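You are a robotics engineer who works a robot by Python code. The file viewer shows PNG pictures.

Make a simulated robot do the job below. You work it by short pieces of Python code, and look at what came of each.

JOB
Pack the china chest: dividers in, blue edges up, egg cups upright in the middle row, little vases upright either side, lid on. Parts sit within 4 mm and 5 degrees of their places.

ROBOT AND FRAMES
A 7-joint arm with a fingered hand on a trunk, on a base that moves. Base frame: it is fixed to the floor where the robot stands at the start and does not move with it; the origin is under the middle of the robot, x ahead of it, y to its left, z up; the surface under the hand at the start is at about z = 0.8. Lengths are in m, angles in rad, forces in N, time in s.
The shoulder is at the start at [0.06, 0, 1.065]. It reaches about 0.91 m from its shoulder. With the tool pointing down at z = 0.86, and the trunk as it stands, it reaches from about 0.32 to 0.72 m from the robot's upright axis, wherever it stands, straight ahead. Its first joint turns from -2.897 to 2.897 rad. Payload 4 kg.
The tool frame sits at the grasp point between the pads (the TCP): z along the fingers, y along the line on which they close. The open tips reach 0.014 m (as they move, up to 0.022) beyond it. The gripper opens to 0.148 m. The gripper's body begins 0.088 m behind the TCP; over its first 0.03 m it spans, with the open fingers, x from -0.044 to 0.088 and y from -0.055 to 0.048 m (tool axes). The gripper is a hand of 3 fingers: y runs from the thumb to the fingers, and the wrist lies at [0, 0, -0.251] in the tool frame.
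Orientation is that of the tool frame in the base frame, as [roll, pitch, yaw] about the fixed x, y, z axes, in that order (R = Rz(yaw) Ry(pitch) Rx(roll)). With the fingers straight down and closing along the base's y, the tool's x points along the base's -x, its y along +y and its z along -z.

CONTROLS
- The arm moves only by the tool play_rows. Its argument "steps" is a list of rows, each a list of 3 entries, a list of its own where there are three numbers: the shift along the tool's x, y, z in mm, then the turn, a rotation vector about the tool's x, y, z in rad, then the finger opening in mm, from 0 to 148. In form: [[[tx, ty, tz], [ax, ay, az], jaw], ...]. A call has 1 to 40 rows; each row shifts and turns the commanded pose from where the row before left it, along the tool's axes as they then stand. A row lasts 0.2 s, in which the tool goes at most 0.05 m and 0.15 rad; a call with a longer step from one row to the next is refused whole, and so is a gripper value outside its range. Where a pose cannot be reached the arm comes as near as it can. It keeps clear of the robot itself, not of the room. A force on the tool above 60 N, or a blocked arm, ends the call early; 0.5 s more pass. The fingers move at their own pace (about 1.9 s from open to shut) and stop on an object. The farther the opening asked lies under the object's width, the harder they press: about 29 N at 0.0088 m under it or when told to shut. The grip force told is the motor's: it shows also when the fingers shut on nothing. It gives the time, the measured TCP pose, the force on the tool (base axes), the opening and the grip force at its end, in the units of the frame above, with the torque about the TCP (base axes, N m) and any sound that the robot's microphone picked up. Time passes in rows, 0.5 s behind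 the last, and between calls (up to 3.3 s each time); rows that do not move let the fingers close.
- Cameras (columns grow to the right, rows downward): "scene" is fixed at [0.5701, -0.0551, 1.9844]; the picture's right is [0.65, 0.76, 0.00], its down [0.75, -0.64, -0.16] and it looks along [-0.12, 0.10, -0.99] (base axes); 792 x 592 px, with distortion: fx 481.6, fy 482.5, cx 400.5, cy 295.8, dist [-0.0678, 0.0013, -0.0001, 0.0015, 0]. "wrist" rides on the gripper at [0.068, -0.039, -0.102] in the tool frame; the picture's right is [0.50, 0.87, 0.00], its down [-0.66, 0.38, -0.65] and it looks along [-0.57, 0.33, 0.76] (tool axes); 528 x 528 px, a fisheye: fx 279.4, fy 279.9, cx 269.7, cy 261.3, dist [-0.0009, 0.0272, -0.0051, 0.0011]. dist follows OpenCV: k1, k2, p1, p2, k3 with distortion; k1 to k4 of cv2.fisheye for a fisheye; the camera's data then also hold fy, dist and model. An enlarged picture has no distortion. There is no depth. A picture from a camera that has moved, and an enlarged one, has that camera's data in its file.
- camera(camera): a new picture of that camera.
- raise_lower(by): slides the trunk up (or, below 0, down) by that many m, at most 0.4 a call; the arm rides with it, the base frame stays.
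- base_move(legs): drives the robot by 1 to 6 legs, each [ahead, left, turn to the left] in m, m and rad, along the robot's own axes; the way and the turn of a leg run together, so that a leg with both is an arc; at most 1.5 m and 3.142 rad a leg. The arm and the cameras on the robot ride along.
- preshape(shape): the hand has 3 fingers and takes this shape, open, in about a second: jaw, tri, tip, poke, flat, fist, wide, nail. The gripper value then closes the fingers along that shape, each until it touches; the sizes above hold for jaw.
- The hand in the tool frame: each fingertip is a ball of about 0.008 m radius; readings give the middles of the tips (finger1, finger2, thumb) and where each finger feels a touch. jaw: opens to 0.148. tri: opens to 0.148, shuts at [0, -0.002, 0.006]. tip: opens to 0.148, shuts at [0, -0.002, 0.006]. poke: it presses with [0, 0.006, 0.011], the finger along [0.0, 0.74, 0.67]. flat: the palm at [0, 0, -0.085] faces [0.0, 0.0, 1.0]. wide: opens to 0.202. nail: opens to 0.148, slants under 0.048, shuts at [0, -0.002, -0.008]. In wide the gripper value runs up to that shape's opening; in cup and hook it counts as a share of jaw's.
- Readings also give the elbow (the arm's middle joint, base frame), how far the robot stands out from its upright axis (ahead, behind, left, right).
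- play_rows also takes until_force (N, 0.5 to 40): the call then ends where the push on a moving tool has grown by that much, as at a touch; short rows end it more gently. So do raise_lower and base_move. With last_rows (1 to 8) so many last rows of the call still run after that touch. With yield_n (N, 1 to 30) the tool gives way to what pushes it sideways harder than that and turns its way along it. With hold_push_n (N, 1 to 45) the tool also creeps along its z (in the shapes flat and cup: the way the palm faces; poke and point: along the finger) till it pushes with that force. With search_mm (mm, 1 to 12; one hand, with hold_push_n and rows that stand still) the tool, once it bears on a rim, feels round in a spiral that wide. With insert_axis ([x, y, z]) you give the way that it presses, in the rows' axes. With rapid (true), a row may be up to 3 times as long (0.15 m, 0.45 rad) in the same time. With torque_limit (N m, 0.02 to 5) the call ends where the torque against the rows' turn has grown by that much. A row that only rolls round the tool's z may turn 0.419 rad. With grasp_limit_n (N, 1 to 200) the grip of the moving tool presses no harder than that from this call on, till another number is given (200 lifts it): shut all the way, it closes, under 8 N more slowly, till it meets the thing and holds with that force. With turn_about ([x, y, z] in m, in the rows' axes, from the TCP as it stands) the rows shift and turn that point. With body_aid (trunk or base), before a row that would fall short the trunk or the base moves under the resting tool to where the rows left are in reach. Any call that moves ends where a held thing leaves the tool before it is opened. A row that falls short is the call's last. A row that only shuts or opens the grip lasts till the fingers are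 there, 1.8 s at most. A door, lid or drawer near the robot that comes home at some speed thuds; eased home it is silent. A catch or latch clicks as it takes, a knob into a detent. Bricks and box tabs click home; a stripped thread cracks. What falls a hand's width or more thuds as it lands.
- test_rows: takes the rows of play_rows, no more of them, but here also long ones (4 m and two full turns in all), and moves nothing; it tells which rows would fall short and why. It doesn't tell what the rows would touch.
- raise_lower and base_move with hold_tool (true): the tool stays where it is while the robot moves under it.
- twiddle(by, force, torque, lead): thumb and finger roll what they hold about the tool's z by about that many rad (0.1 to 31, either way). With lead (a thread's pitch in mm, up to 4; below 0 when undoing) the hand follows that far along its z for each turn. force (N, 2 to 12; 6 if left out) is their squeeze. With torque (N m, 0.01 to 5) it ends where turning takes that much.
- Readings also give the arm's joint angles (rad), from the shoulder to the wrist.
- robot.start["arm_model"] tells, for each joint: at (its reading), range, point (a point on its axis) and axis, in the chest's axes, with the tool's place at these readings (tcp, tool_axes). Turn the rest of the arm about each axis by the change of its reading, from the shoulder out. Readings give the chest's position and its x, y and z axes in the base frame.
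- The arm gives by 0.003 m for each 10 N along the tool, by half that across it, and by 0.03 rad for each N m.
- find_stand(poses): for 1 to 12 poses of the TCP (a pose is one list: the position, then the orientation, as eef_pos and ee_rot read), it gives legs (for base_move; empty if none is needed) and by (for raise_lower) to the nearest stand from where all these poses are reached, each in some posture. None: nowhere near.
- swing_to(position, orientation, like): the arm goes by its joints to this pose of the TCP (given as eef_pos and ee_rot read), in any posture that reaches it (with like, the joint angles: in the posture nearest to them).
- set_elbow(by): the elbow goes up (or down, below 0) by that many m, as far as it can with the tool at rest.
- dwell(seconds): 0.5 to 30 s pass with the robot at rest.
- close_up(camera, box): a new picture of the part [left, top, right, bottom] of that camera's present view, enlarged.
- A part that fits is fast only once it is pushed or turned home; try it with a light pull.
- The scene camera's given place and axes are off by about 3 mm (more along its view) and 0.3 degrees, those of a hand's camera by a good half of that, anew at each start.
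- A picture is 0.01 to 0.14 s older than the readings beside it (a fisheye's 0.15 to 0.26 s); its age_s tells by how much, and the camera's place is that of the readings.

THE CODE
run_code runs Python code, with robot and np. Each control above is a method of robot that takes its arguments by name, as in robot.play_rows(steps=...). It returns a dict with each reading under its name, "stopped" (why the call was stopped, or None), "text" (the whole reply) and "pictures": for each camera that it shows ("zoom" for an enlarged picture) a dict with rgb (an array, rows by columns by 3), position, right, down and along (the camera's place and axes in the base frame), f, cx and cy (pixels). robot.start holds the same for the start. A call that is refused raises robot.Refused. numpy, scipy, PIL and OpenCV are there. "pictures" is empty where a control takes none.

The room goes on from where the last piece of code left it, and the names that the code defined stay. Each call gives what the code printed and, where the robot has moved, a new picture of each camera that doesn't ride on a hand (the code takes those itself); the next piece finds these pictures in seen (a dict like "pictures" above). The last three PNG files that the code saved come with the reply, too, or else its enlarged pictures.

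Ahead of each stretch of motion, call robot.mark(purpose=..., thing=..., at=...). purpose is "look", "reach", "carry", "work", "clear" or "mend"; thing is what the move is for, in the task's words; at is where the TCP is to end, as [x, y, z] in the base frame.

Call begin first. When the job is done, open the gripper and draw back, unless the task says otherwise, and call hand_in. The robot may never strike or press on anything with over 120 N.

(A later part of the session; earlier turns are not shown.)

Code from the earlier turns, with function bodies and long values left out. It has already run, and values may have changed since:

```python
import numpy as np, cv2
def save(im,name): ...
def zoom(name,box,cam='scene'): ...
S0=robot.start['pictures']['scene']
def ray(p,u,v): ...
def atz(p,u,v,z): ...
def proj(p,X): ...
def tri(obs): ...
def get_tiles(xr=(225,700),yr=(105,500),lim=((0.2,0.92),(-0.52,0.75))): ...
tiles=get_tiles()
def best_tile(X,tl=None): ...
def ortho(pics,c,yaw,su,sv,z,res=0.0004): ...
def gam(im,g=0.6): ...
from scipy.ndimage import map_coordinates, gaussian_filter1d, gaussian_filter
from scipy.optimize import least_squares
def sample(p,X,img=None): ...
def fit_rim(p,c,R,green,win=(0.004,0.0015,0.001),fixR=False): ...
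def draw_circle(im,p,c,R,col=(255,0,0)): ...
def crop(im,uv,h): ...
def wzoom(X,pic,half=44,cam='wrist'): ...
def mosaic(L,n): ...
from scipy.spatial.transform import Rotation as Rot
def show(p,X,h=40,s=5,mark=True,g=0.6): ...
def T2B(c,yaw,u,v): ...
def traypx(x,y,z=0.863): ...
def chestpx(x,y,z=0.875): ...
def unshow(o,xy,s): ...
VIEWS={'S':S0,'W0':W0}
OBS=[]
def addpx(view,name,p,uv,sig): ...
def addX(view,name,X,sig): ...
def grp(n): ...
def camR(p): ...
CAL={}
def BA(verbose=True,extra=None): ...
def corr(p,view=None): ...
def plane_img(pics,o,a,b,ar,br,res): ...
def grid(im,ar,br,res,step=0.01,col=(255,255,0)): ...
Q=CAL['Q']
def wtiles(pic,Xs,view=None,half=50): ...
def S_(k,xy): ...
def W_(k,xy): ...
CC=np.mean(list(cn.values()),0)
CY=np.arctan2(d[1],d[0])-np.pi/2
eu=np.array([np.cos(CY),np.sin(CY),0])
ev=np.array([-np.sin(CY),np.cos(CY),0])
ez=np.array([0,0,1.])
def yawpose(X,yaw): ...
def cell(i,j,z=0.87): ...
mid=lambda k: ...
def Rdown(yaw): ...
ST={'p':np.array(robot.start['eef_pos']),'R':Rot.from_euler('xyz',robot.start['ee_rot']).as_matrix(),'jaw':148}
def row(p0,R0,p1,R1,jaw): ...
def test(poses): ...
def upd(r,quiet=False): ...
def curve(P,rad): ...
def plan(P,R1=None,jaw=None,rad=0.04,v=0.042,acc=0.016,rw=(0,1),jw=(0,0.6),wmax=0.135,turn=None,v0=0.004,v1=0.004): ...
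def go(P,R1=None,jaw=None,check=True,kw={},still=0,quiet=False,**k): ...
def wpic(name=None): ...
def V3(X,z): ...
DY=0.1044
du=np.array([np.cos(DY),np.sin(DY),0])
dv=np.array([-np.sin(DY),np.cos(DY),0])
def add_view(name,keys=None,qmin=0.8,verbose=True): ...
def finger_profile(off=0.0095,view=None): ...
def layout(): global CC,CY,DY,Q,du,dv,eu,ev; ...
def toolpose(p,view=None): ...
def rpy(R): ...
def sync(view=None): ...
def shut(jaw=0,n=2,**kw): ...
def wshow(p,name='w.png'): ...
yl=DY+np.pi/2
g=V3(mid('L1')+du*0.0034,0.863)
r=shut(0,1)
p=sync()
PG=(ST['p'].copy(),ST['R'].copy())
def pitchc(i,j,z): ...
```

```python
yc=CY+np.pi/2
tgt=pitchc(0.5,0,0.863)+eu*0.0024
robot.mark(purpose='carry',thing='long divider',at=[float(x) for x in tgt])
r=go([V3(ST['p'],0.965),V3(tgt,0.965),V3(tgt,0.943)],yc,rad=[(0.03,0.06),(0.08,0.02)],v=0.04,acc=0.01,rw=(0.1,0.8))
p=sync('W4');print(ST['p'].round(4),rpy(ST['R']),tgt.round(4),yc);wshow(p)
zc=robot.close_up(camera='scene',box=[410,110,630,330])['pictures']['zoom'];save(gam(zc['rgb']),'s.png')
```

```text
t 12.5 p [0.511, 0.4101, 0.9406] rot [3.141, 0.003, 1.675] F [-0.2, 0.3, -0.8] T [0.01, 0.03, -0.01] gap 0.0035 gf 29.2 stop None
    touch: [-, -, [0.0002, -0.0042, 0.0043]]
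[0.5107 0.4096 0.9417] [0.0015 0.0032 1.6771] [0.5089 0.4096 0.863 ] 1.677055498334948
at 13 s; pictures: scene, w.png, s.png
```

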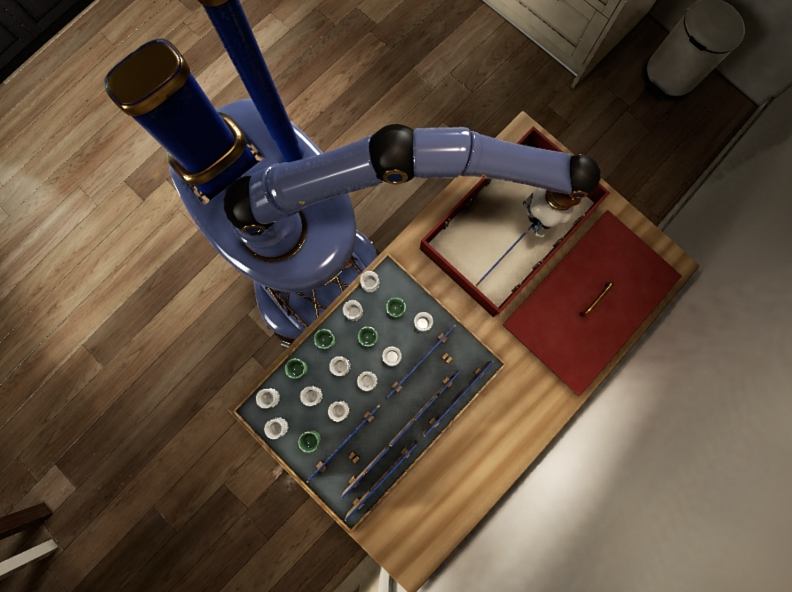

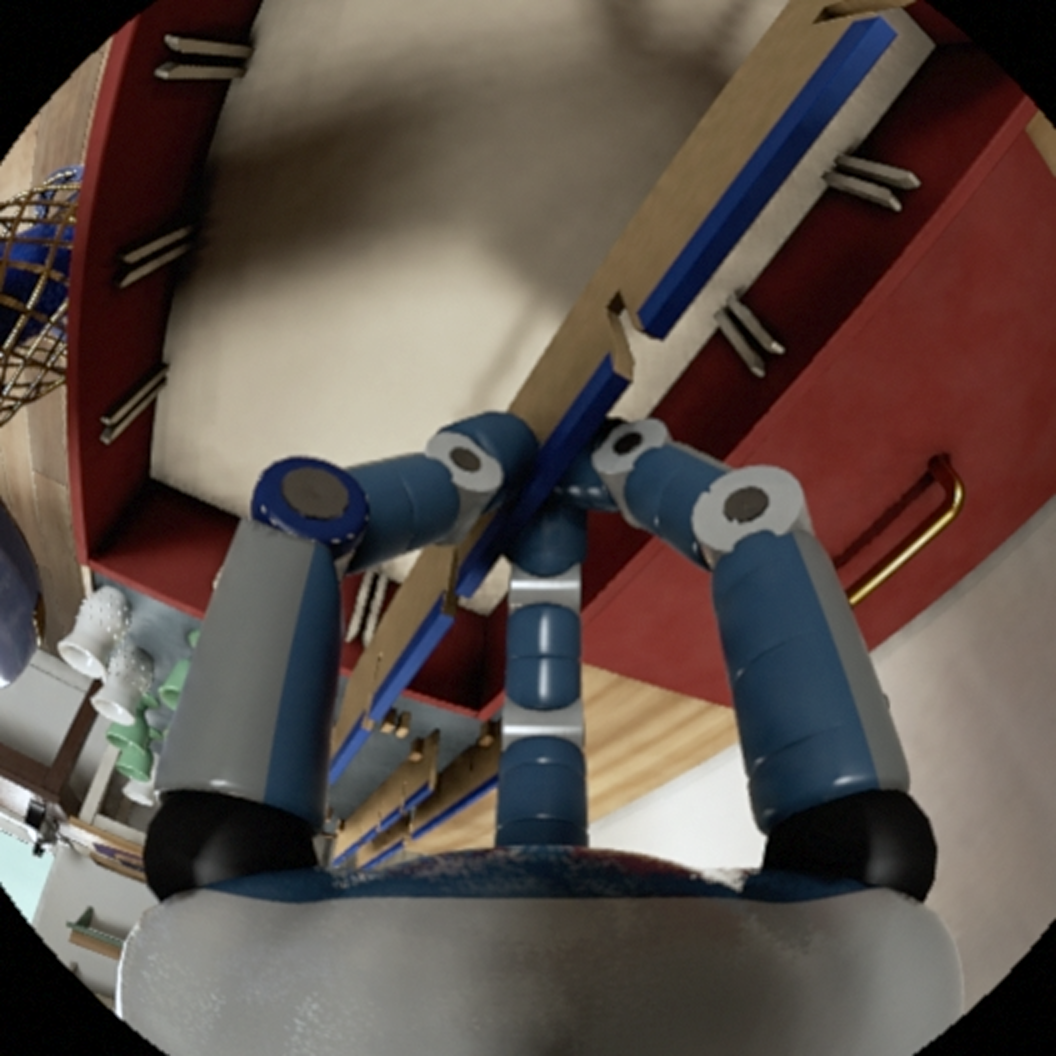

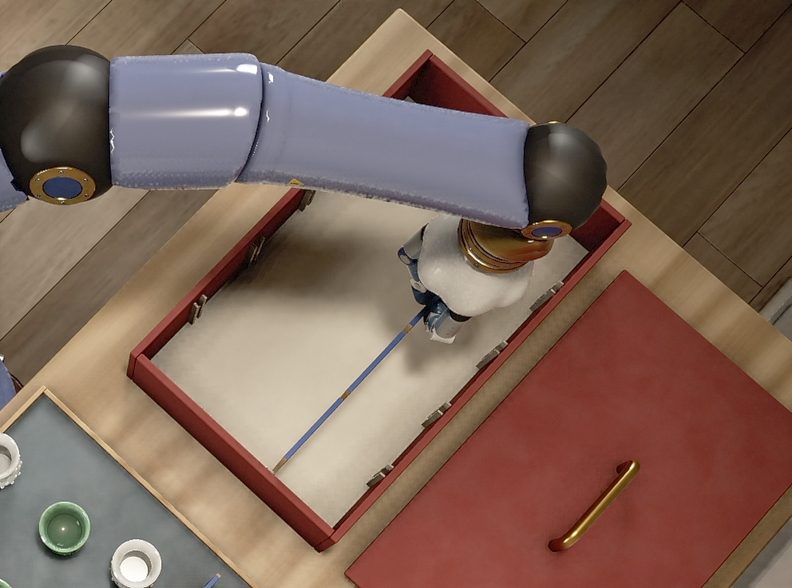

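```python
def wtileset(boxes=None):
    boxes=boxes or [[x,y,x+176,y+176] for y in (0,140,270) for x in (0,120,232,352)]
    return [robot.close_up(camera='wrist',box=b)['pictures']['zoom'] for b in boxes]
def stileset(Xs):
    return [corr(wzoom(X,corr(S0),66,'scene')) for X in Xs]
def setpose(p,o,C):
    q=dict(p);q['position']=o;q['right'],q['down'],q['along']=C.T;return q
def multi_sample(pics,X,pick=None):
    """X: (n,m,3); each profile is taken from the picture where it is most central"""
    n,m=X.shape[:2];out=np.full((n,m,3),np.nan);best=np.full(n,-1e9)
    for t in pics:
        uv=proj(t,X.reshape(-1,3)).reshape(n,m,2);h,w=t['rgb'].shape[:2]
        front=((X[:,m//2]-t['position'])@t['along'])>0
        mg=np.minimum(np.minimum(uv[...,0],uv[...,1]),np.minimum(w-1-uv[...,0],h-1-uv[...,1])).min(1)
        k=(mg>best)&(mg>0)&front
        if k.any():
            im=t['rgb'].astype(np.float32)
            out[k]=cv2.remap(im,uv[k][...,0].astype(np.float32),uv[k][...,1].astype(np.float32),cv2.INTER_LINEAR);best[k]=mg[k]
    return out
isred=lambda c:(c[...,1]<0.55*c[...,0])&(c[...,2]<0.6*c[...,0])&(c[...,0]>8)
isbeige=lambda c:(c[...,1]>0.78*c[...,0])&(c[...,2]<1.0*c[...,0])&(c[...,1]>30)
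isblue=lambda c:(c[...,2]>1.45*c[...,1])&(c[...,2]>1.6*c[...,0])&(c[...,2]>25)
notblue=lambda c:(c[...,2]<1.1*c[...,0])
notred=lambda c:(c[...,1]>0.6*c[...,0])&(c[...,1]>25)
FG=lambda c:c[...,1]
FB=lambda c:c[...,0]-c[...,2]
def find_edges(pics,P,Tn,Sd,feat,neg,pos,win):
    """P points, Tn tangents, Sd a direction toward the 'pos' side (world). Returns ray directions of found edges."""
    o=np.array(pics[0]['position']);D=P-o;dist=np.linalg.norm(D,axis=1);D=D/dist[:,None]
    N=np.cross(D,Tn);N/=np.linalg.norm(N,axis=1)[:,None];N*=np.sign((N*Sd).sum(1))[:,None]
    st=0.00008;s=np.arange(-win-0.001,win+0.001+1e-9,st)
    X=P[:,None]+s[None,:,None]*N[:,None]
    c=np.mean([multi_sample(pics,X+Tn[:,None]*k*0.0004) for k in (-1,0,1)],0);f=np.nan_to_num(feat(c))
    g=gaussian_filter1d(f,2.5,axis=1,order=1);k=int(0.0008/st)
    val=np.zeros_like(g,bool);val[:,k:-k]=neg(c[:,:-2*k])&pos(c[:,2*k:])
    pk=np.zeros_like(val);pk[:,1:-1]=(g[:,1:-1]>=g[:,:-2])&(g[:,1:-1]>=g[:,2:])
    g2=np.where(val&pk,g,0);j=g2.argmax(1);ok=(g2.max(1)>0.5)&np.isfinite(c).all((1,2))
    E=X[np.arange(len(P)),j]-o;return E/np.linalg.norm(E,axis=1)[:,None],ok
def seg(a,b,step=0.004):
    a,b=np.array(a,float),np.array(b,float);n=max(2,int(np.linalg.norm(b-a)/step));t=np.linspace(0,1,n)[:,None]
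    return a+(b-a)*t,np.tile((b-a)/np.linalg.norm(b-a),(n,1))
# chest model in its own frame (u,v,z), origin in the middle of the rim
CM=dict(hu=0.1175,hv=0.1972,zf=-0.0715,ou=0.1251,ov=0.2049,pit=0.0796,gw=0.0069,gd=0.005)
def chest_edges(cam,M=None,guides=True,floor=True,rim=True):
    M=M or CM;E=[];hu,hv,zf,ou,ov,pit,gw,gd=[M[k] for k in ('hu','hv','zf','ou','ov','pit','gw','gd')]
    for s in (-1,1):
        if floor:
            for j in range(-2,3): E.append((*seg([s*hu,j*pit-0.022,zf],[s*hu,j*pit+0.022,zf],0.0044001),[-s,0,0],FG,isred,isbeige) if s*cam[0]<hu-0.03 else None)
            for i in range(-1,2): E.append((*seg([i*pit-0.022,s*hv,zf],[i*pit+0.022,s*hv,zf],0.0044001),[0,-s,0],FG,isred,isbeige) if s*cam[1]<hv-0.03 else None)
        if rim:
            if s*cam[0]<ou: E.append((*seg([s*ou,-0.19,0],[s*ou,0.19,0],0.0080001),[s,0,0],FG,isred,notred))
            if s*cam[1]<ov: E.append((*seg([-0.11,s*ov,0],[0.11,s*ov,0],0.0080001),[0,s,0],FG,isred,notred))
        if guides:
            for j in (-1.5,-.5,.5,1.5):
                for e in (-1,1):
                    v=j*pit+e*gw
                    if e*(cam[1]-v)<-0.003 and s*cam[0]<hu-0.03: E.append((*seg([s*(hu-gd),v,zf+0.018],[s*(hu-gd),v,zf+0.045],0.0040001),[0,-e,0],FG,isred,isbeige))
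            for i in (-.5,.5):
                for e in (-1,1):
                    u=i*pit+e*gw
                    if e*(cam[0]-u)<-0.003 and s*cam[1]<hv-0.03: E.append((*seg([u,s*(hv-gd),zf+0.018],[u,s*(hv-gd),zf+0.045],0.0040001),[-e,0,0],FG,isred,isbeige))
    return [e for e in E if e is not None]
def chestRT(): return np.stack([eu,ev,ez],1),CC
def collect(pics,E,R,t,win):
    out=[]
    for ie,(P,Tn,Sd,feat,neg,pos) in enumerate(E):
        d,ok=find_edges(pics,P@R.T+t,Tn@R.T,np.tile(R@np.array(Sd,float),(len(P),1)),feat,neg,pos,win)
        out+= [(P[i],Tn[i],d[i],ie,i) for i in range(len(P)) if ok[i]]
    if not out: return None
    return [np.array([o[k] for o in out]) for k in range(5)]
def line_res(o,d,P,Tn):
    N=np.cross(d,Tn);N/=np.linalg.norm(N,axis=1)[:,None];return ((P-o)*N).sum(1)
def pnp_chest(pics,wins=(0.004,0.0015,0.0008),verbose=True,**k):
    o0=np.array(pics[0]['position']);C0=camR(pics[0]);R,t=chestRT();x=np.zeros(6)
    E=chest_edges(R.T@(o0-t),**k)
    for w in wins:
        Rx=Rot.from_rotvec(x[3:]).as_matrix();cur=[setpose(p,o0+x[:3],Rx@C0) for p in pics]
        P,Tn,d,ie,_=collect(cur,E,R,t,w);d0=d@Rx;Pw=P@R.T+t;Tw=Tn@R.T
        f=lambda x:np.r_[line_res(o0+x[:3],d0@Rot.from_rotvec(x[3:]).as_matrix().T,Pw,Tw)/0.0004,x[:3]/0.002,x[3:]/0.003]
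        s=least_squares(f,x,x_scale=0.001,loss='cauchy');x=s.x
    res=f(x)[:-6]*0.4
    if verbose: print('pnp',(x*1e3).round(2),'n',len(res),'med',np.median(abs(res)).round(2),'sd',(np.sqrt(np.diag(np.linalg.inv(s.jac.T@s.jac)))*1e3).round(2))
    Rx=Rot.from_rotvec(x[3:]).as_matrix();return [setpose(p,o0+x[:3],Rx@C0) for p in pics],(P,Tn,d0@Rx.T,ie,res,_)
W4raw=wtileset();W4t,inf=pnp_chest([corr(t) for t in W4raw])
for i in np.unique(inf[3]):
    k=inf[3]==i;print(inf[0][k].mean(0).round(3),inf[1][k][0].round(0),k.sum(),np.median(inf[4][k]).round(2),inf[4][k].std().round(2))
S4t=stileset([pitchc(0.5,j,0.94) for j in (-2,-0.7)]+[pitchc(-1,-2,0.88),pitchc(-1,2.3,0.88),pitchc(1.3,2.3,0.88)])
im=gam(p['rgb'],0.8);im=cv2.resize(im,None,fx=2,fy=2,interpolation=cv2.INTER_CUBIC);pc=setpose(p,W4t[0]['position'],camR(W4t[0]));R_,t_=chestRT()
for u,v in proj(pc,inf[0]@R_.T+t_): cv2.circle(im,(int(2*u+1),int(2*v+1)),1,(0,255,0),-1)
save(im,'w.png')
```

```text
pnp [-0.02 -1.41 -0.22  1.54 -1.51 -0.35] n 106 med 0.11 sd [0.44 0.36 0.17 1.01 1.59 0.57]
[-0.117 -0.159 -0.072] [0. 1. 0.] 9 -0.68 0.04
[-0.125 -0.064  0.   ] [0. 1. 0.] 29 0.03 0.09
[-0.014 -0.205  0.   ] [1. 0. 0.] 13 -0.11 0.08
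[-0.112 -0.126 -0.04 ] [0. 0. 1.] 6 -0.03 0.0
[-0.112 -0.047 -0.032] [0. 0. 1.] 3 -0.09 0.04
[-0.047 -0.192 -0.035] [0. 0. 1.] 4 -0.21 0.45
[ 0.047 -0.192 -0.048] [0. 0. 1.] 1 -0.07 0.0
[ 0.118 -0.176 -0.072] [0. 1. 0.] 3 0.38 0.04
[ 0.117  0.    -0.072] [0. 1. 0.] 9 0.13 0.04
[ 0.117  0.08  -0.072] [0. 1. 0.] 9 0.05 0.03
[ 0.099  0.197 -0.072] [1. 0. 0.] 2 -0.31 0.0
[0.125 0.056 0.   ] [0. 1. 0.] 6 -0.67 0.15
[ 0.112  0.033 -0.04 ] [0. 0. 1.] 6 0.37 0.04
[ 0.112  0.126 -0.035] [0. 0. 1.] 4 -0.16 0.03
[ 0.047  0.192 -0.051] [0. 0. 1.] 2 -0.11 0.0
at 13 s; pictures: w.png
```

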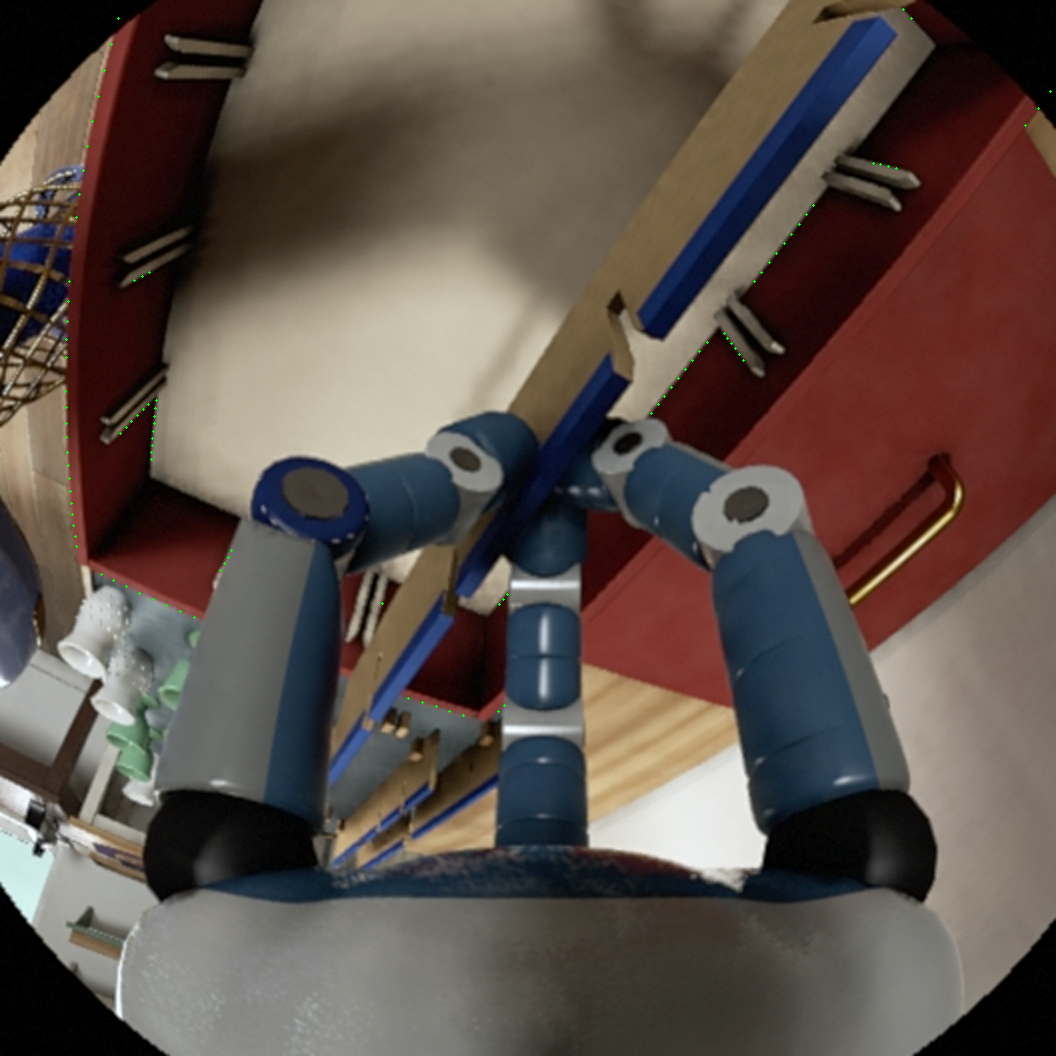

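```python
isbeige=lambda c:(c[...,1]>0.72*c[...,0])&(c[...,2]<1.0*c[...,0])&(c[...,1]>14)
isred=lambda c:(c[...,1]<0.55*c[...,0]+2)&(c[...,2]<0.6*c[...,0]+2)&(c[...,0]>5)
ct=[corr(t) for t in tiles]
def refine_chest(wsets):
    global CC,CY,eu,ev
    R,t=chestRT();keys=['hu','hv','zf','ou','ov','pit','gw']
    sets=[ct]+wsets;data=[]
    for pics in sets:
        cam=R.T@(pics[0]['position']-t);E=chest_edges(cam);P,Tn,d,ie,ii=collect(pics,E,R,t,0.0013)
        J=[]
        for k in keys:
            M=dict(CM);M[k]+=1e-7;E2=chest_edges(cam,M);J.append((np.array([E2[a][0][b] for a,b in zip(ie,ii)])-P)/1e-7)
        data.append((pics[0]['position'],P,Tn,d,np.array(J),ie))
    def f(x):
        Rr=Rot.from_euler('z',CY+x[3]).as_matrix();res=[x[:2]/0.003,x[2:3]/0.002,x[4:11]/0.002]
        for i,(o,P,Tn,d,J,ie) in enumerate(data):
            Pw=(P+np.tensordot(x[4:11],J,1))@Rr.T+t+x[:3]
            if i: e=x[5+6*i:11+6*i];o=o+e[:3];d=d@Rot.from_rotvec(e[3:]).as_matrix().T;res+=[e[:3]/0.0015,e[3:]/0.002]
            res.append(line_res(o,d,Pw,Tn@Rr.T)/0.0003)
        return np.concatenate(res)
    s=least_squares(f,np.zeros(11+6*len(wsets)),x_scale=0.001,loss='cauchy');x=s.x
    print((x*1e3).round(2),(np.sqrt(np.diag(np.linalg.inv(s.jac.T@s.jac)))*1e3).round(2),[len(d[1]) for d in data],np.median(abs(s.fun))*0.3)
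    CC=CC+x[:3];CY+=x[3];eu=np.array([np.cos(CY),np.sin(CY),0]);ev=np.array([-np.sin(CY),np.cos(CY),0])
    for k,v in zip(keys,x[4:11]): CM[k]+=v
    print(CC,CY,{k:round(v,5) for k,v in CM.items()})
refine_chest([W4t]);W4t,inf=pnp_chest([corr(t) for t in W4raw])
# rectified views of the held divider
o=pitchc(0.5,0,0.9485)
ar=(-0.21,0.13);br=(-0.015,0.075)
a=grid(gam(plane_img(W4t,o+eu*(0.0018-0.0022),ev,-ez,ar,br,0.00025)),ar,br,0.00025)
br=(-0.015,0.015)
b=grid(gam(plane_img(S4t,o,ev,eu,ar,br,0.00025)),ar,br,0.00025)
c=grid(gam(plane_img(W4t,o,ev,eu,ar,br,0.00025)),ar,br,0.00025)
o2=V3(mid('L1'),0.869);d=grid(gam(plane_img(ct,o2,dv,du,ar,br,0.00025)),ar,br,0.00025)
save(np.vstack([a,b,c,d]),'a.png')
```

```text
[ 0.07 -0.36 -0.04 -0.39  0.18  0.38 -0.99  0.5   0.76  0.19 -0.18 -0.11 -0.27  0.14 -0.8   0.26  0.15] [0.11 0.53 1.2  0.21 0.14 0.29 0.22 0.14 0.31 0.13 0.07 0.26 0.61 1.02 0.53 0.86 0.38] [233, 127] 0.04791251919272766
[0.46704425 0.40473646 0.88175633] 0.10586731057545222 {'hu': np.float64(0.11768), 'hv': np.float64(0.19758), 'zf': np.float64(-0.07249), 'ou': np.float64(0.1256), 'ov': np.float64(0.20566), 'pit': np.float64(0.07979), 'gw': np.float64(0.00672), 'gd': 0.005}
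pnp [-0.05 -1.64 -0.09  0.68 -0.94 -0.19] n 128 med 0.04 sd [0.3  0.2  0.11 0.64 1.07 0.36]
at 13 s; pictures: a.png
```

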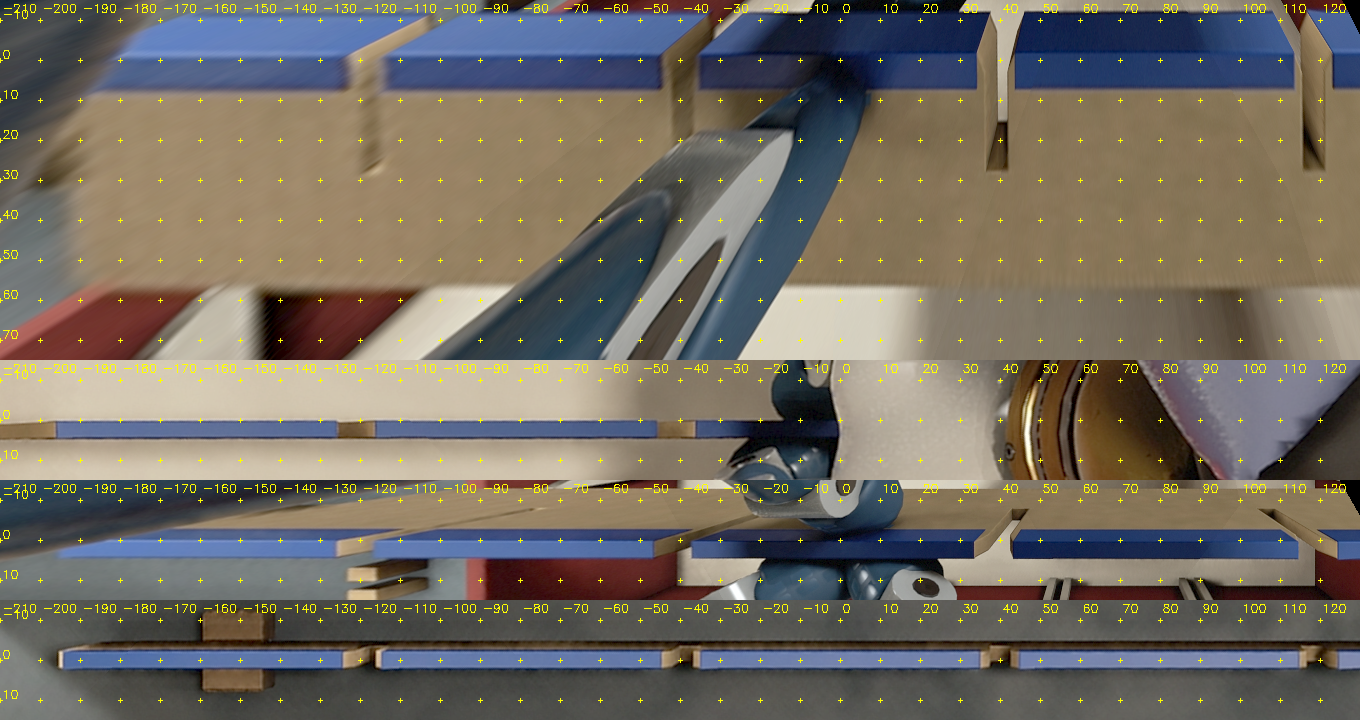

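```python
SEGS={'L':[(-0.1943,-0.1241),(-0.1148,-0.0445),(-0.0352,0.0352),(0.0445,0.1148),(0.1241,0.1943)],'S':[(-0.1137,0.1137)]}
HT=0.0022;BD=0.0087
isblue=lambda c:(c[...,2]>1.4*c[...,1])&(c[...,2]>1.5*c[...,0])&(c[...,2]>18)
def div_edges(kind,cam):
    """divider frame: x along, y across, z up, origin in the middle of the top face"""
    E=[];s=np.sign(cam[1]) or 1
    for a,b in SEGS[kind]:
        E.append((*seg([a+.004,-s*HT,0],[b-.004,-s*HT,0]),[0,-s,0],FB,isblue,notblue))
        zb=-BD if abs(cam[1])>0.02*cam[2] else 0
        E.append((*seg([a+.004,s*HT,zb],[b-.004,s*HT,zb]),[0,s,0],FB,isblue,notblue))
        for x,e in ((a,-1),(b,1)):
            E.append((*seg([x,-0.0008,0],[x,0.0008,0],0.0005),[e,0,0],FB,isblue,notblue))
            if abs(cam[1])>0.2*cam[2]: E.append((*seg([x,s*HT,-0.003],[x,s*HT,-0.006],0.001),[e,0,0],FB,isblue,notblue))
    return E
def fit_div(kind,sets,t0,R0,wins=(0.004,0.0015,0.0008),verbose=True,prior=(0.003,0.003,0.002,0.01,0.02,0.02)):
    x=np.zeros(6)
    pose=lambda x:(R0@Rot.from_rotvec(x[3:]).as_matrix(),t0+R0@x[:3])
    for w in wins:
        R,t=pose(x);data=[]
        for pics in sets:
            o=pics[0]['position'];c=collect(pics,div_edges(kind,R.T@(o-t)),R,t,w)
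            if c is not None: data.append((o,)+tuple(c[:3]))
        def f(x):
            R,t=pose(x);return np.concatenate([line_res(o,d,P@R.T+t,Tn@R.T)/0.0004 for o,P,Tn,d in data]+[x/np.array(prior)])
        s=least_squares(f,x,x_scale=0.001,loss='cauchy');x=s.x
    if verbose: print('div n',[len(d[1]) for d in data],'med',(np.median(abs(s.fun))*0.4).round(2),'sd',(np.sqrt(np.diag(np.linalg.inv(s.jac.T@s.jac)))*1e3).round(2))
    R,t=pose(x);return t,R
def Rz(a): return Rot.from_euler('z',a).as_matrix()
def pitchc(i,j,z):
    X=CC+eu*CM['pit']*i+ev*CM['pit']*j;X[2]=z;return X
def report(t,R,T,RT):
    d=RT.T@(t-T);w=Rot.from_matrix(RT.T@R).as_rotvec()
    print('off along/across/up mm',(d*1e3).round(2),'roll,pitch,yaw mrad',(w*1e3).round(1));return d,w
RT=Rz(CY+np.pi/2);ZT=CC[2]+CM['zf']+0.0592;T=pitchc(0.5,0,ZT)
t0=V3(T,0.9485)+eu*0.002
for sets in ([W4t],[S4t],[W4t,S4t]):
    t,R=fit_div('L',sets,t0,RT);report(t,R,T,RT)
print(ST['R'].T@(t-ST['p']),ZT)
```

```text
div n [142] med 0.04 sd [0.11 0.07 0.14 8.01 1.33 0.61]
off along/across/up mm [-1.14 -1.81 81.08] roll,pitch,yaw mrad [ 0.  -5.9  1.5]
div n [80] med 0.04 sd [ 0.95  0.13  1.89 10.   12.06  1.04]
off along/across/up mm [-0.92 -2.   80.21] roll,pitch,yaw mrad [  0.  -19.7   0.8]
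div n [141, 80] med 0.04 sd [0.1  0.06 0.15 7.61 1.48 0.5 ]
off along/across/up mm [-1.35 -1.88 80.95] roll,pitch,yaw mrad [ 3.  -6.7  1.9]
[-0.00157088 -0.00219464 -0.00774813] 0.8684654076337991
at 13 s; pictures: none, as the robot has not moved
```

```python
def target_tool(t,R,T,RT,roll=False):
    w=Rot.from_matrix(RT.T@R).as_rotvec()
    if not roll: R=R@Rot.from_rotvec([-w[0],0,0]).as_matrix()
    D=RT@R.T;return T+D@(ST['p']-t),D@ST['R']
HAND={}
def remember(t,R): HAND['t']=ST['R'].T@(t-ST['p']);HAND['R']=ST['R'].T@R
def measure_div(kind,T,RT,spts,verbose=True,floor=True):
    sync();raw=wtileset();wt,inf=pnp_chest([corr(t) for t in raw],floor=floor)
    t0=ST['p']+ST['R']@HAND['t'];R0=ST['R']@HAND['R']
    st=stileset([t0+R0[:,0]*s for s in spts])
    t,R=fit_div(kind,[wt,st],t0,R0);d,w=report(t,R,T,RT);remember(t,R);ST['wt']=wt;ST['st']=st
    return t,R
remember(t,R)
P1,R1=target_tool(t,R,T+[0,0,0.075],RT)
r=go([P1],R1,v=0.004)
t,R=measure_div('L',T,RT,(-0.16,-0.06));print(HAND['t'].round(4))
```

```text
t 13.3 p [0.5088, 0.4128, 0.9353] rot [-3.14, 0.005, 1.675] F [-0.6, 0.3, -0.8] T [0.03, 0.01, -0.02] gap 0.0035 gf 28.9 stop None
    touch: [-, -, [-0.0002, -0.0041, 0.0052]]
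pnp [ 0.11 -2.91  1.12  2.44 -0.41  0.41] n 127 med 0.05 sd [0.3  0.2  0.11 0.65 1.1  0.39]
div n [141, 80] med 0.12 sd [ 0.09  0.07  0.15 11.45  1.41  0.5 ]
off along/across/up mm [-0.68 -0.44 76.74] roll,pitch,yaw mrad [-51.5  -4.3  -0.6]
[-0.0024 -0.0026 -0.0091]
at 13 s; pictures: scene, 198_zoom.png, 199_zoom.png, 200_zoom.png
```

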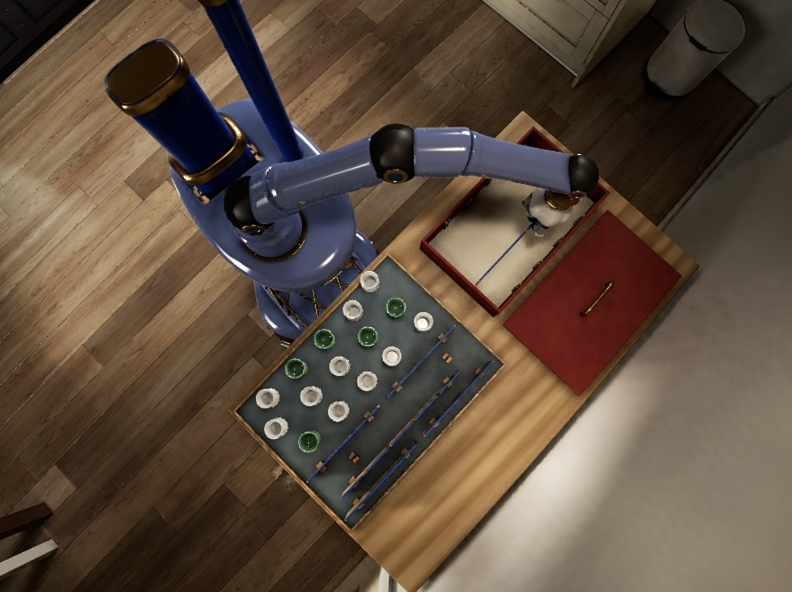

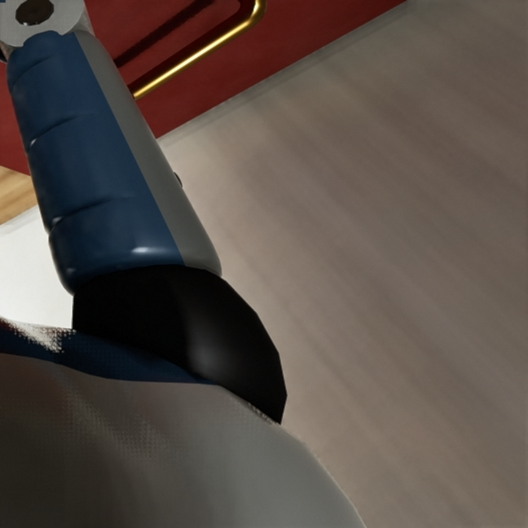

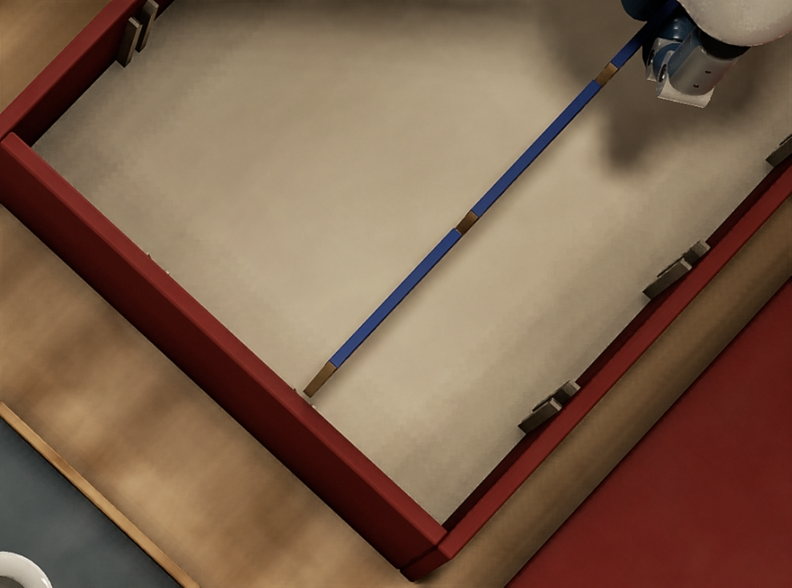

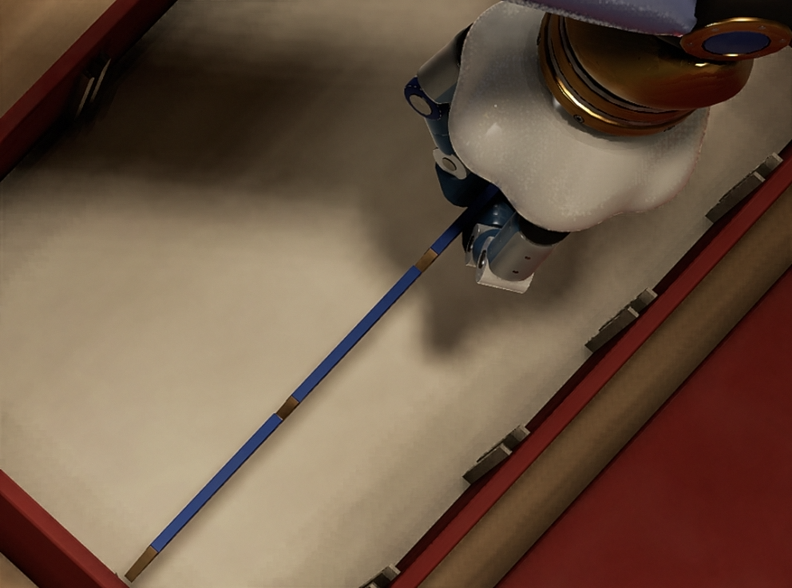

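```python
print(P1.round(4),ST['p'].round(4),rpy(ST['R']),rpy(R1))
for i in range(2):
    sync();raw=wtileset();wt,inf=pnp_chest([corr(t) for t in raw]);print(ST['p'].round(4),rpy(ST['R']),raw[0]['age_s'])
    t0=V3(T,0.944)
    st=stileset([t0+RT[:,0]*s for s in (-0.16,-0.06)])
    for sets in ([wt],[st],[wt,st]):
        t,R=fit_div('L',sets,t0,RT);report(t,R,T,RT)
o=V3(T,t[2]);ar=(-0.21,0.13);br=(-0.015,0.075)
a=grid(gam(plane_img(wt,t-R[:,1]*(-0.002),R[:,0],-ez,ar,br,0.00025)),ar,br,0.00025)
br=(-0.015,0.015)
b=grid(gam(plane_img(st,o,ev,eu,ar,br,0.00025)),ar,br,0.00025)
c=grid(gam(plane_img(wt,o,ev,eu,ar,br,0.00025)),ar,br,0.00025)
save(np.vstack([a,b,c]),'a.png')
```

```text
[0.5087 0.4107 0.9357] [0.5096 0.4109 0.936 ] [0.0006 0.0054 1.6764] [0.0015 0.0099 1.6753]
pnp [ 0.16 -2.9   1.13  2.42 -0.25  0.39] n 127 med 0.04 sd [0.3  0.2  0.11 0.65 1.08 0.38]
[0.5096 0.4109 0.936 ] [0.0006 0.0054 1.6764] 0.202
div n [140] med 0.04 sd [0.12 0.08 0.15 8.04 1.56 0.66]
off along/across/up mm [-0.71 -0.89 76.55] roll,pitch,yaw mrad [-0.2 -5.1  1.2]
div n [82] med 0.04 sd [ 0.91  0.12  1.83 10.   11.31  0.99]
off along/across/up mm [-0.14 -0.1  75.66] roll,pitch,yaw mrad [ -0.  -13.2   0.9]
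div n [140, 80] med 0.13 sd [ 0.09  0.08  0.15 11.77  1.4   0.49]
off along/across/up mm [-0.68 -0.4  76.78] roll,pitch,yaw mrad [-59.6  -4.8  -0.5]
pnp [ 0.12 -2.91  1.13  2.46 -0.41  0.39] n 127 med 0.04 sd [0.3  0.2  0.11 0.66 1.1  0.38]
[0.5096 0.4109 0.936 ] [0.0006 0.0054 1.6764] 0.202
div n [141] med 0.04 sd [0.12 0.07 0.14 8.01 1.55 0.66]
off along/across/up mm [-0.71 -0.86 76.55] roll,pitch,yaw mrad [-0.3 -4.9  1.1]
div n [82] med 0.04 sd [ 0.91  0.12  1.83 10.   11.21  0.99]
off along/across/up mm [-0.16 -0.1  75.67] roll,pitch,yaw mrad [ -0.  -12.8   0.9]
div n [141, 82] med 0.13 sd [ 0.09  0.07  0.15 11.6   1.38  0.49]
off along/across/up mm [-0.69 -0.39 76.78] roll,pitch,yaw mrad [-58.5  -4.6  -0.5]
at 13 s; pictures: a.png
```

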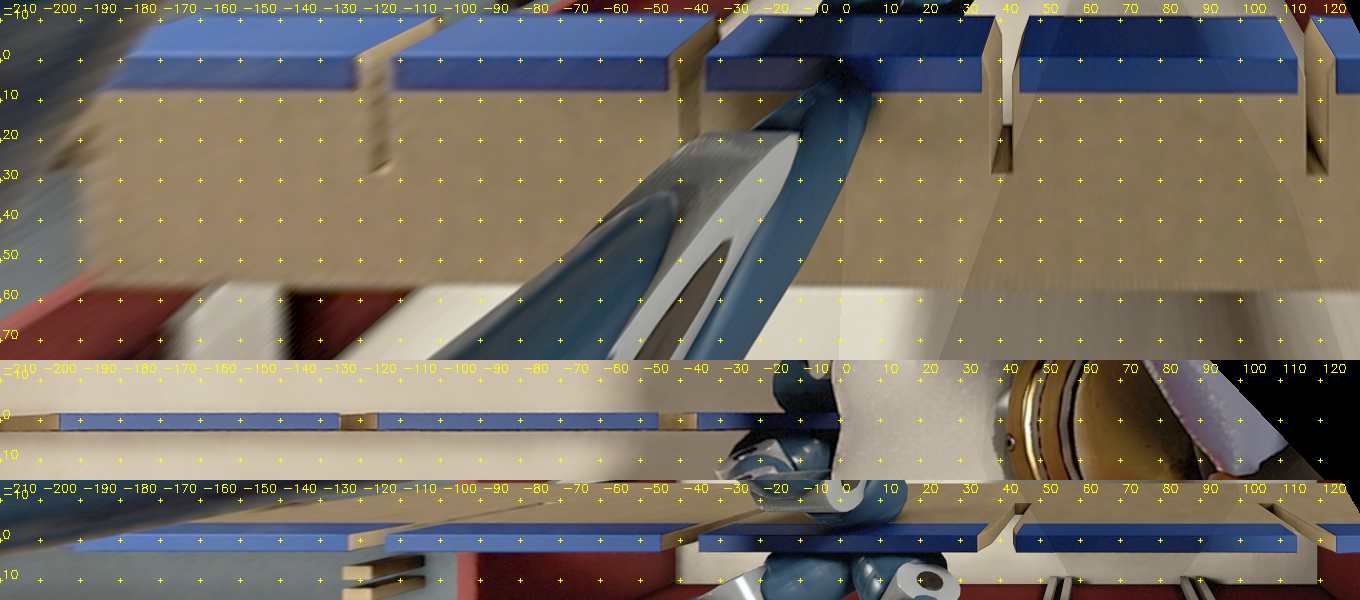

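```python
def down(dz,lat=(0,0,0),step=0.005,F=3,R1=None,**kw):
    n=int(np.ceil(dz/step));p,R=ST['p'],ST['R'];rows=[];p0=p.copy();R0=R
    rv=np.zeros(3) if R1 is None else Rot.from_matrix(R0.T@R1).as_rotvec()
    for i in range(1,n+1):
        w=min(1,i/2);q=p0+np.array(lat)*w-ez*dz*i/n;Rq=R0@Rot.from_rotvec(rv*w).as_matrix();rows.append(row(p,R,q,Rq,ST['jaw']));p,R=q,Rq
    return upd(robot.play_rows(steps=rows,until_force=F,**kw))
r=down(0.0775,ev*0.0003)
t,R=measure_div('L',T,RT,(-0.16,-0.06));print(HAND['t'].round(4));wshow(ST['pic'])
save(gam(ST['st'][0]['rgb']),'s.png')
```

```text
t 17.3 p [0.5087, 0.4119, 0.8607] rot [-3.14, 0.005, 1.675] F [0.6, -0.7, 1.3] T [-0.01, -0.01, -0.03] gap 0.0035 gf 29.3 stop stopped in row 16: the force on the tool changed by as much as was asked; the commanded pose now lies on the row's line, as far along as the tool got
    touch: [-, -, [0.0003, -0.0042, 0.0048]]
pnp [ 0.51 -2.18  1.19  2.63  0.62 -0.67] n 94 med 0.11 sd [0.26 0.16 0.15 0.8  1.06 0.58]
div n [153, 79] med 0.04 sd [0.09 0.06 0.13 9.88 1.32 0.47]
off along/across/up mm [-0.36 -0.29  0.66] roll,pitch,yaw mrad [-6.7 -0.3  0.5]
[-0.0016 -0.002  -0.0092]
at 17 s; pictures: scene, w.png, s.png
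```

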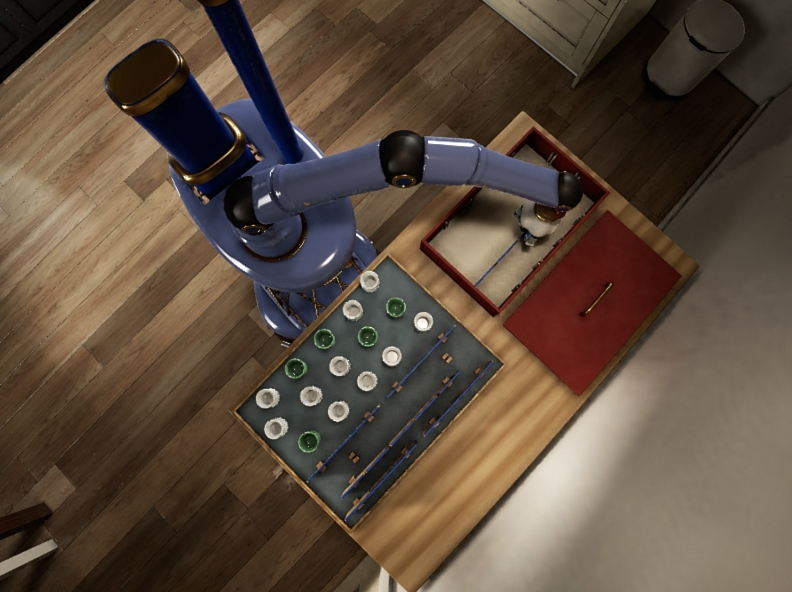

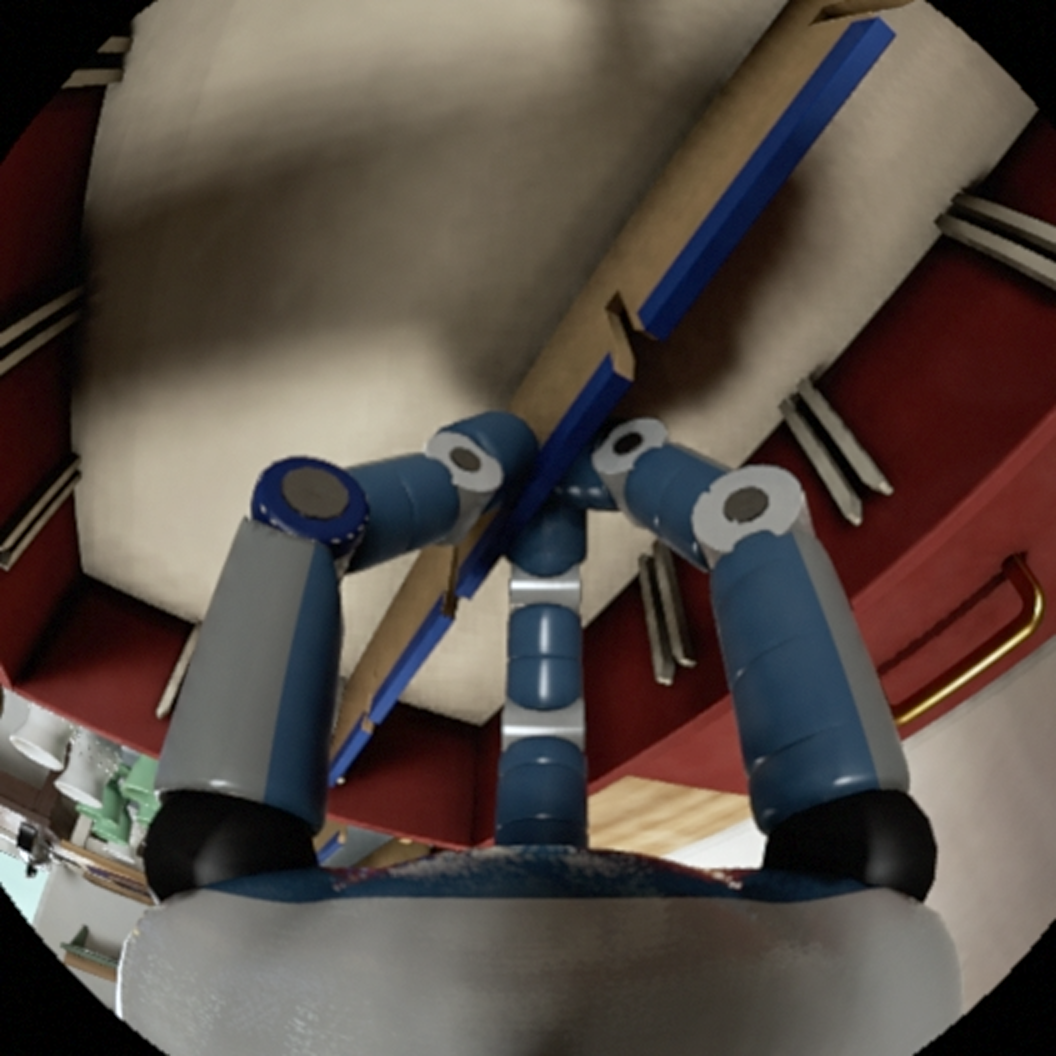

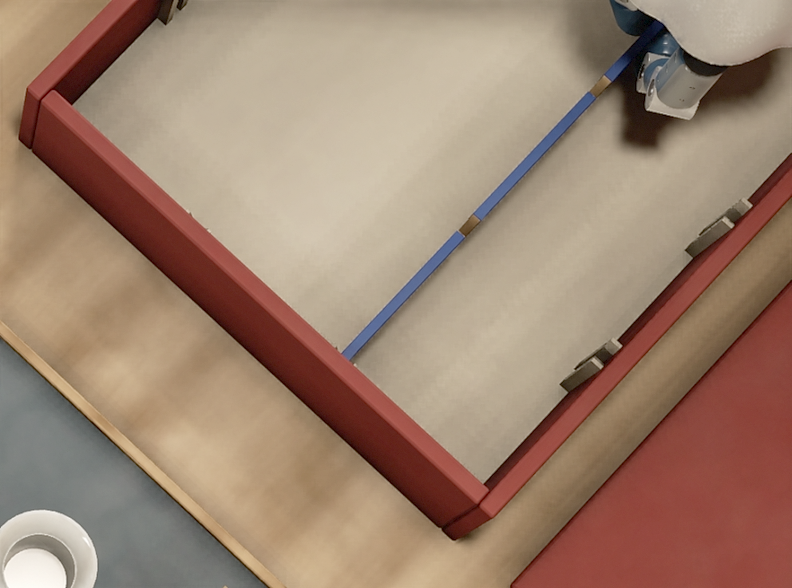

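```python
CV={}
def add_chest_view(name,wt):
    """turn a PnP result into observations of the chest's corners"""
    raw=ST['pic'] if name not in VIEWS else VIEWS[name];VIEWS[name]=raw
    D=camR(raw)@camR(wt[0]).T;R,t=chestRT()
    for n,X in chest_pts().items():
        d=R@X+t-wt[0]['position']
        OBS.append((name,n,D@d/np.linalg.norm(d),0.0015))
def chest_pts():
    P={}
    for n,(a,b) in {'NL':(-1,1),'FL':(1,1),'FR':(1,-1),'NR':(-1,-1)}.items():
        P['rim'+n]=np.array([a*CM['ou'],b*CM['ov'],0]);P['flo'+n]=np.array([a*CM['hu'],b*CM['hv'],CM['zf']])
    return P
OBS[:]=[o for o in OBS if not (o[1].startswith('rim') and o[0]=='S')]
R_,t_=chestRT();oS,RS=CAL['P']['S']
for n,X in chest_pts().items():
    d=R_@X+t_-oS;OBS.append(('S',n,RS.T@d/np.linalg.norm(d),0.00015))
add_chest_view('W4',W4t);add_chest_view('W5',ST['wt'])
BA();layout()
def rescale():
    global ZT,ct
    k=np.linalg.norm(Q['rimNL']-Q['rimNR'])/(2*CM['ov'])
    for n in CM: CM[n]*=k
    ZT=CC[2]+CM['zf']+0.0597;ct=[corr(t) for t in tiles];print('scale',k,'ZT',ZT,'floor',CC[2]+CM['zf'],CAL['z']['flo'])
rescale()
```

```text
cost 17.628013708997877 n 107
scene [-2.08  1.47  1.89  7.06  1.58  3.29] [1.87 1.6  2.   1.24 1.66 1.07]
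wrist [ 0.61  0.88  1.15  1.85 -0.5  -0.15] [0.59 1.19 1.31 0.8  1.   1.05]
W0 [ 0.36  0.04  0.14  0.45 -1.11 -0.04]
W1 [-0.38  0.    0.4   0.23  0.35 -0.05]
W2 [-0.55  0.28 -0.35 -0.24  1.32  0.16]
W3 [ 0.62 -0.22 -0.15 -0.04 -0.35  0.34]
W4 [-0.13  0.05 -0.46  0.06 -0.17 -0.03]
W5 [ 0.14 -0.19  0.4   1.1   0.28 -0.41]
{'bot': (np.float64(0.8032), np.float64(0.0025)), 'cup': (np.float64(0.8658), np.float64(0.0018)), 'div': (np.float64(0.8681), np.float64(0.0018)), 'flo': (np.float64(0.8078), np.float64(0.0018)), 'lid': (np.float64(0.8122), np.float64(0.0025)), 'rim': (np.float64(0.8805), np.float64(0.0017)), 'vase': (np.float64(0.8698), np.float64(0.0018))}
[('W0', 'rimFR', np.float64(2.8))]
xy sd [0.49 0.58]
S1 [0.5797 0.0046 0.8681] len 0.2278 yaw 0.1058
S2 [ 0.6067 -0.2496  0.8681] len 0.2279 yaw 0.1057
S3 [0.6989 0.0174 0.8681] len 0.228 yaw 0.105
S4 [ 0.7259 -0.237   0.8681] len 0.2277 yaw 0.1064
L1 [ 0.6309 -0.0984  0.8681] len 0.3898 yaw 0.1054
L2 [ 0.6748 -0.1338  0.8681] len 0.3896 yaw 0.1056
chest [0.4669 0.4066 0.8805] 0.10561475100324991 0.4127006802727262
scale 1.0033982203293177 ZT 0.867504171505797 floor 0.807804171505797 0.807839634250783
at 17 s; pictures: none, as the robot has not moved
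```

```python
SEGS={'L':[(a*1.004,b*1.004) for a,b in SEGS['L']],'S':[(-0.114,0.114)]}
def fl(X): return [float(x) for x in X]
def release_rows(jaw,n=1): return [[[0,0,0],[0,0,0],jaw]]*n
def release(jaw):
    r=robot.play_rows(steps=release_rows(jaw));ST['jaw']=jaw;return upd(r)
sync();yl=DY+np.pi/2
robot.mark(purpose='clear',thing='long divider',at=fl(ST['p']+ez*0.06))
release(30)
g=V3(mid('L2')+du*0.0024,0.862)
robot.mark(purpose='reach',thing='second long divider',at=fl(g))
sync()
r=go([V3(ST['p'],0.945),V3(g,0.945),g],yl,30,rad=[(0.045,0.08),(0.08,0.04)],v=0.042,acc=0.008,rw=(0.1,0.8),still=1)
p=sync('W6');print(ST['p'].round(4),rpy(ST['R']),g.round(4),yl);wshow(p)
```

```text
t 18.8 p [0.5086, 0.4102, 0.8607] rot [-3.135, 0.009, 1.676] F [0.1, 0.6, -0.8] T [0.01, 0.01, -0.04] gap 0.0305 gf 0.0 stop None
t 23.4 p [0.6751, -0.1344, 0.8627] rot [3.141, -0.004, 1.672] F [0.3, -0.7, 0.9] T [0.02, 0.01, -0.02] gap 0.0304 gf 0.1 stop None
[ 0.6758 -0.1353  0.8642] [-0.0021 -0.0029  1.6725] [ 0.6772 -0.1335  0.862 ] 1.6764572910214497
at 23 s; pictures: scene, w.png
```

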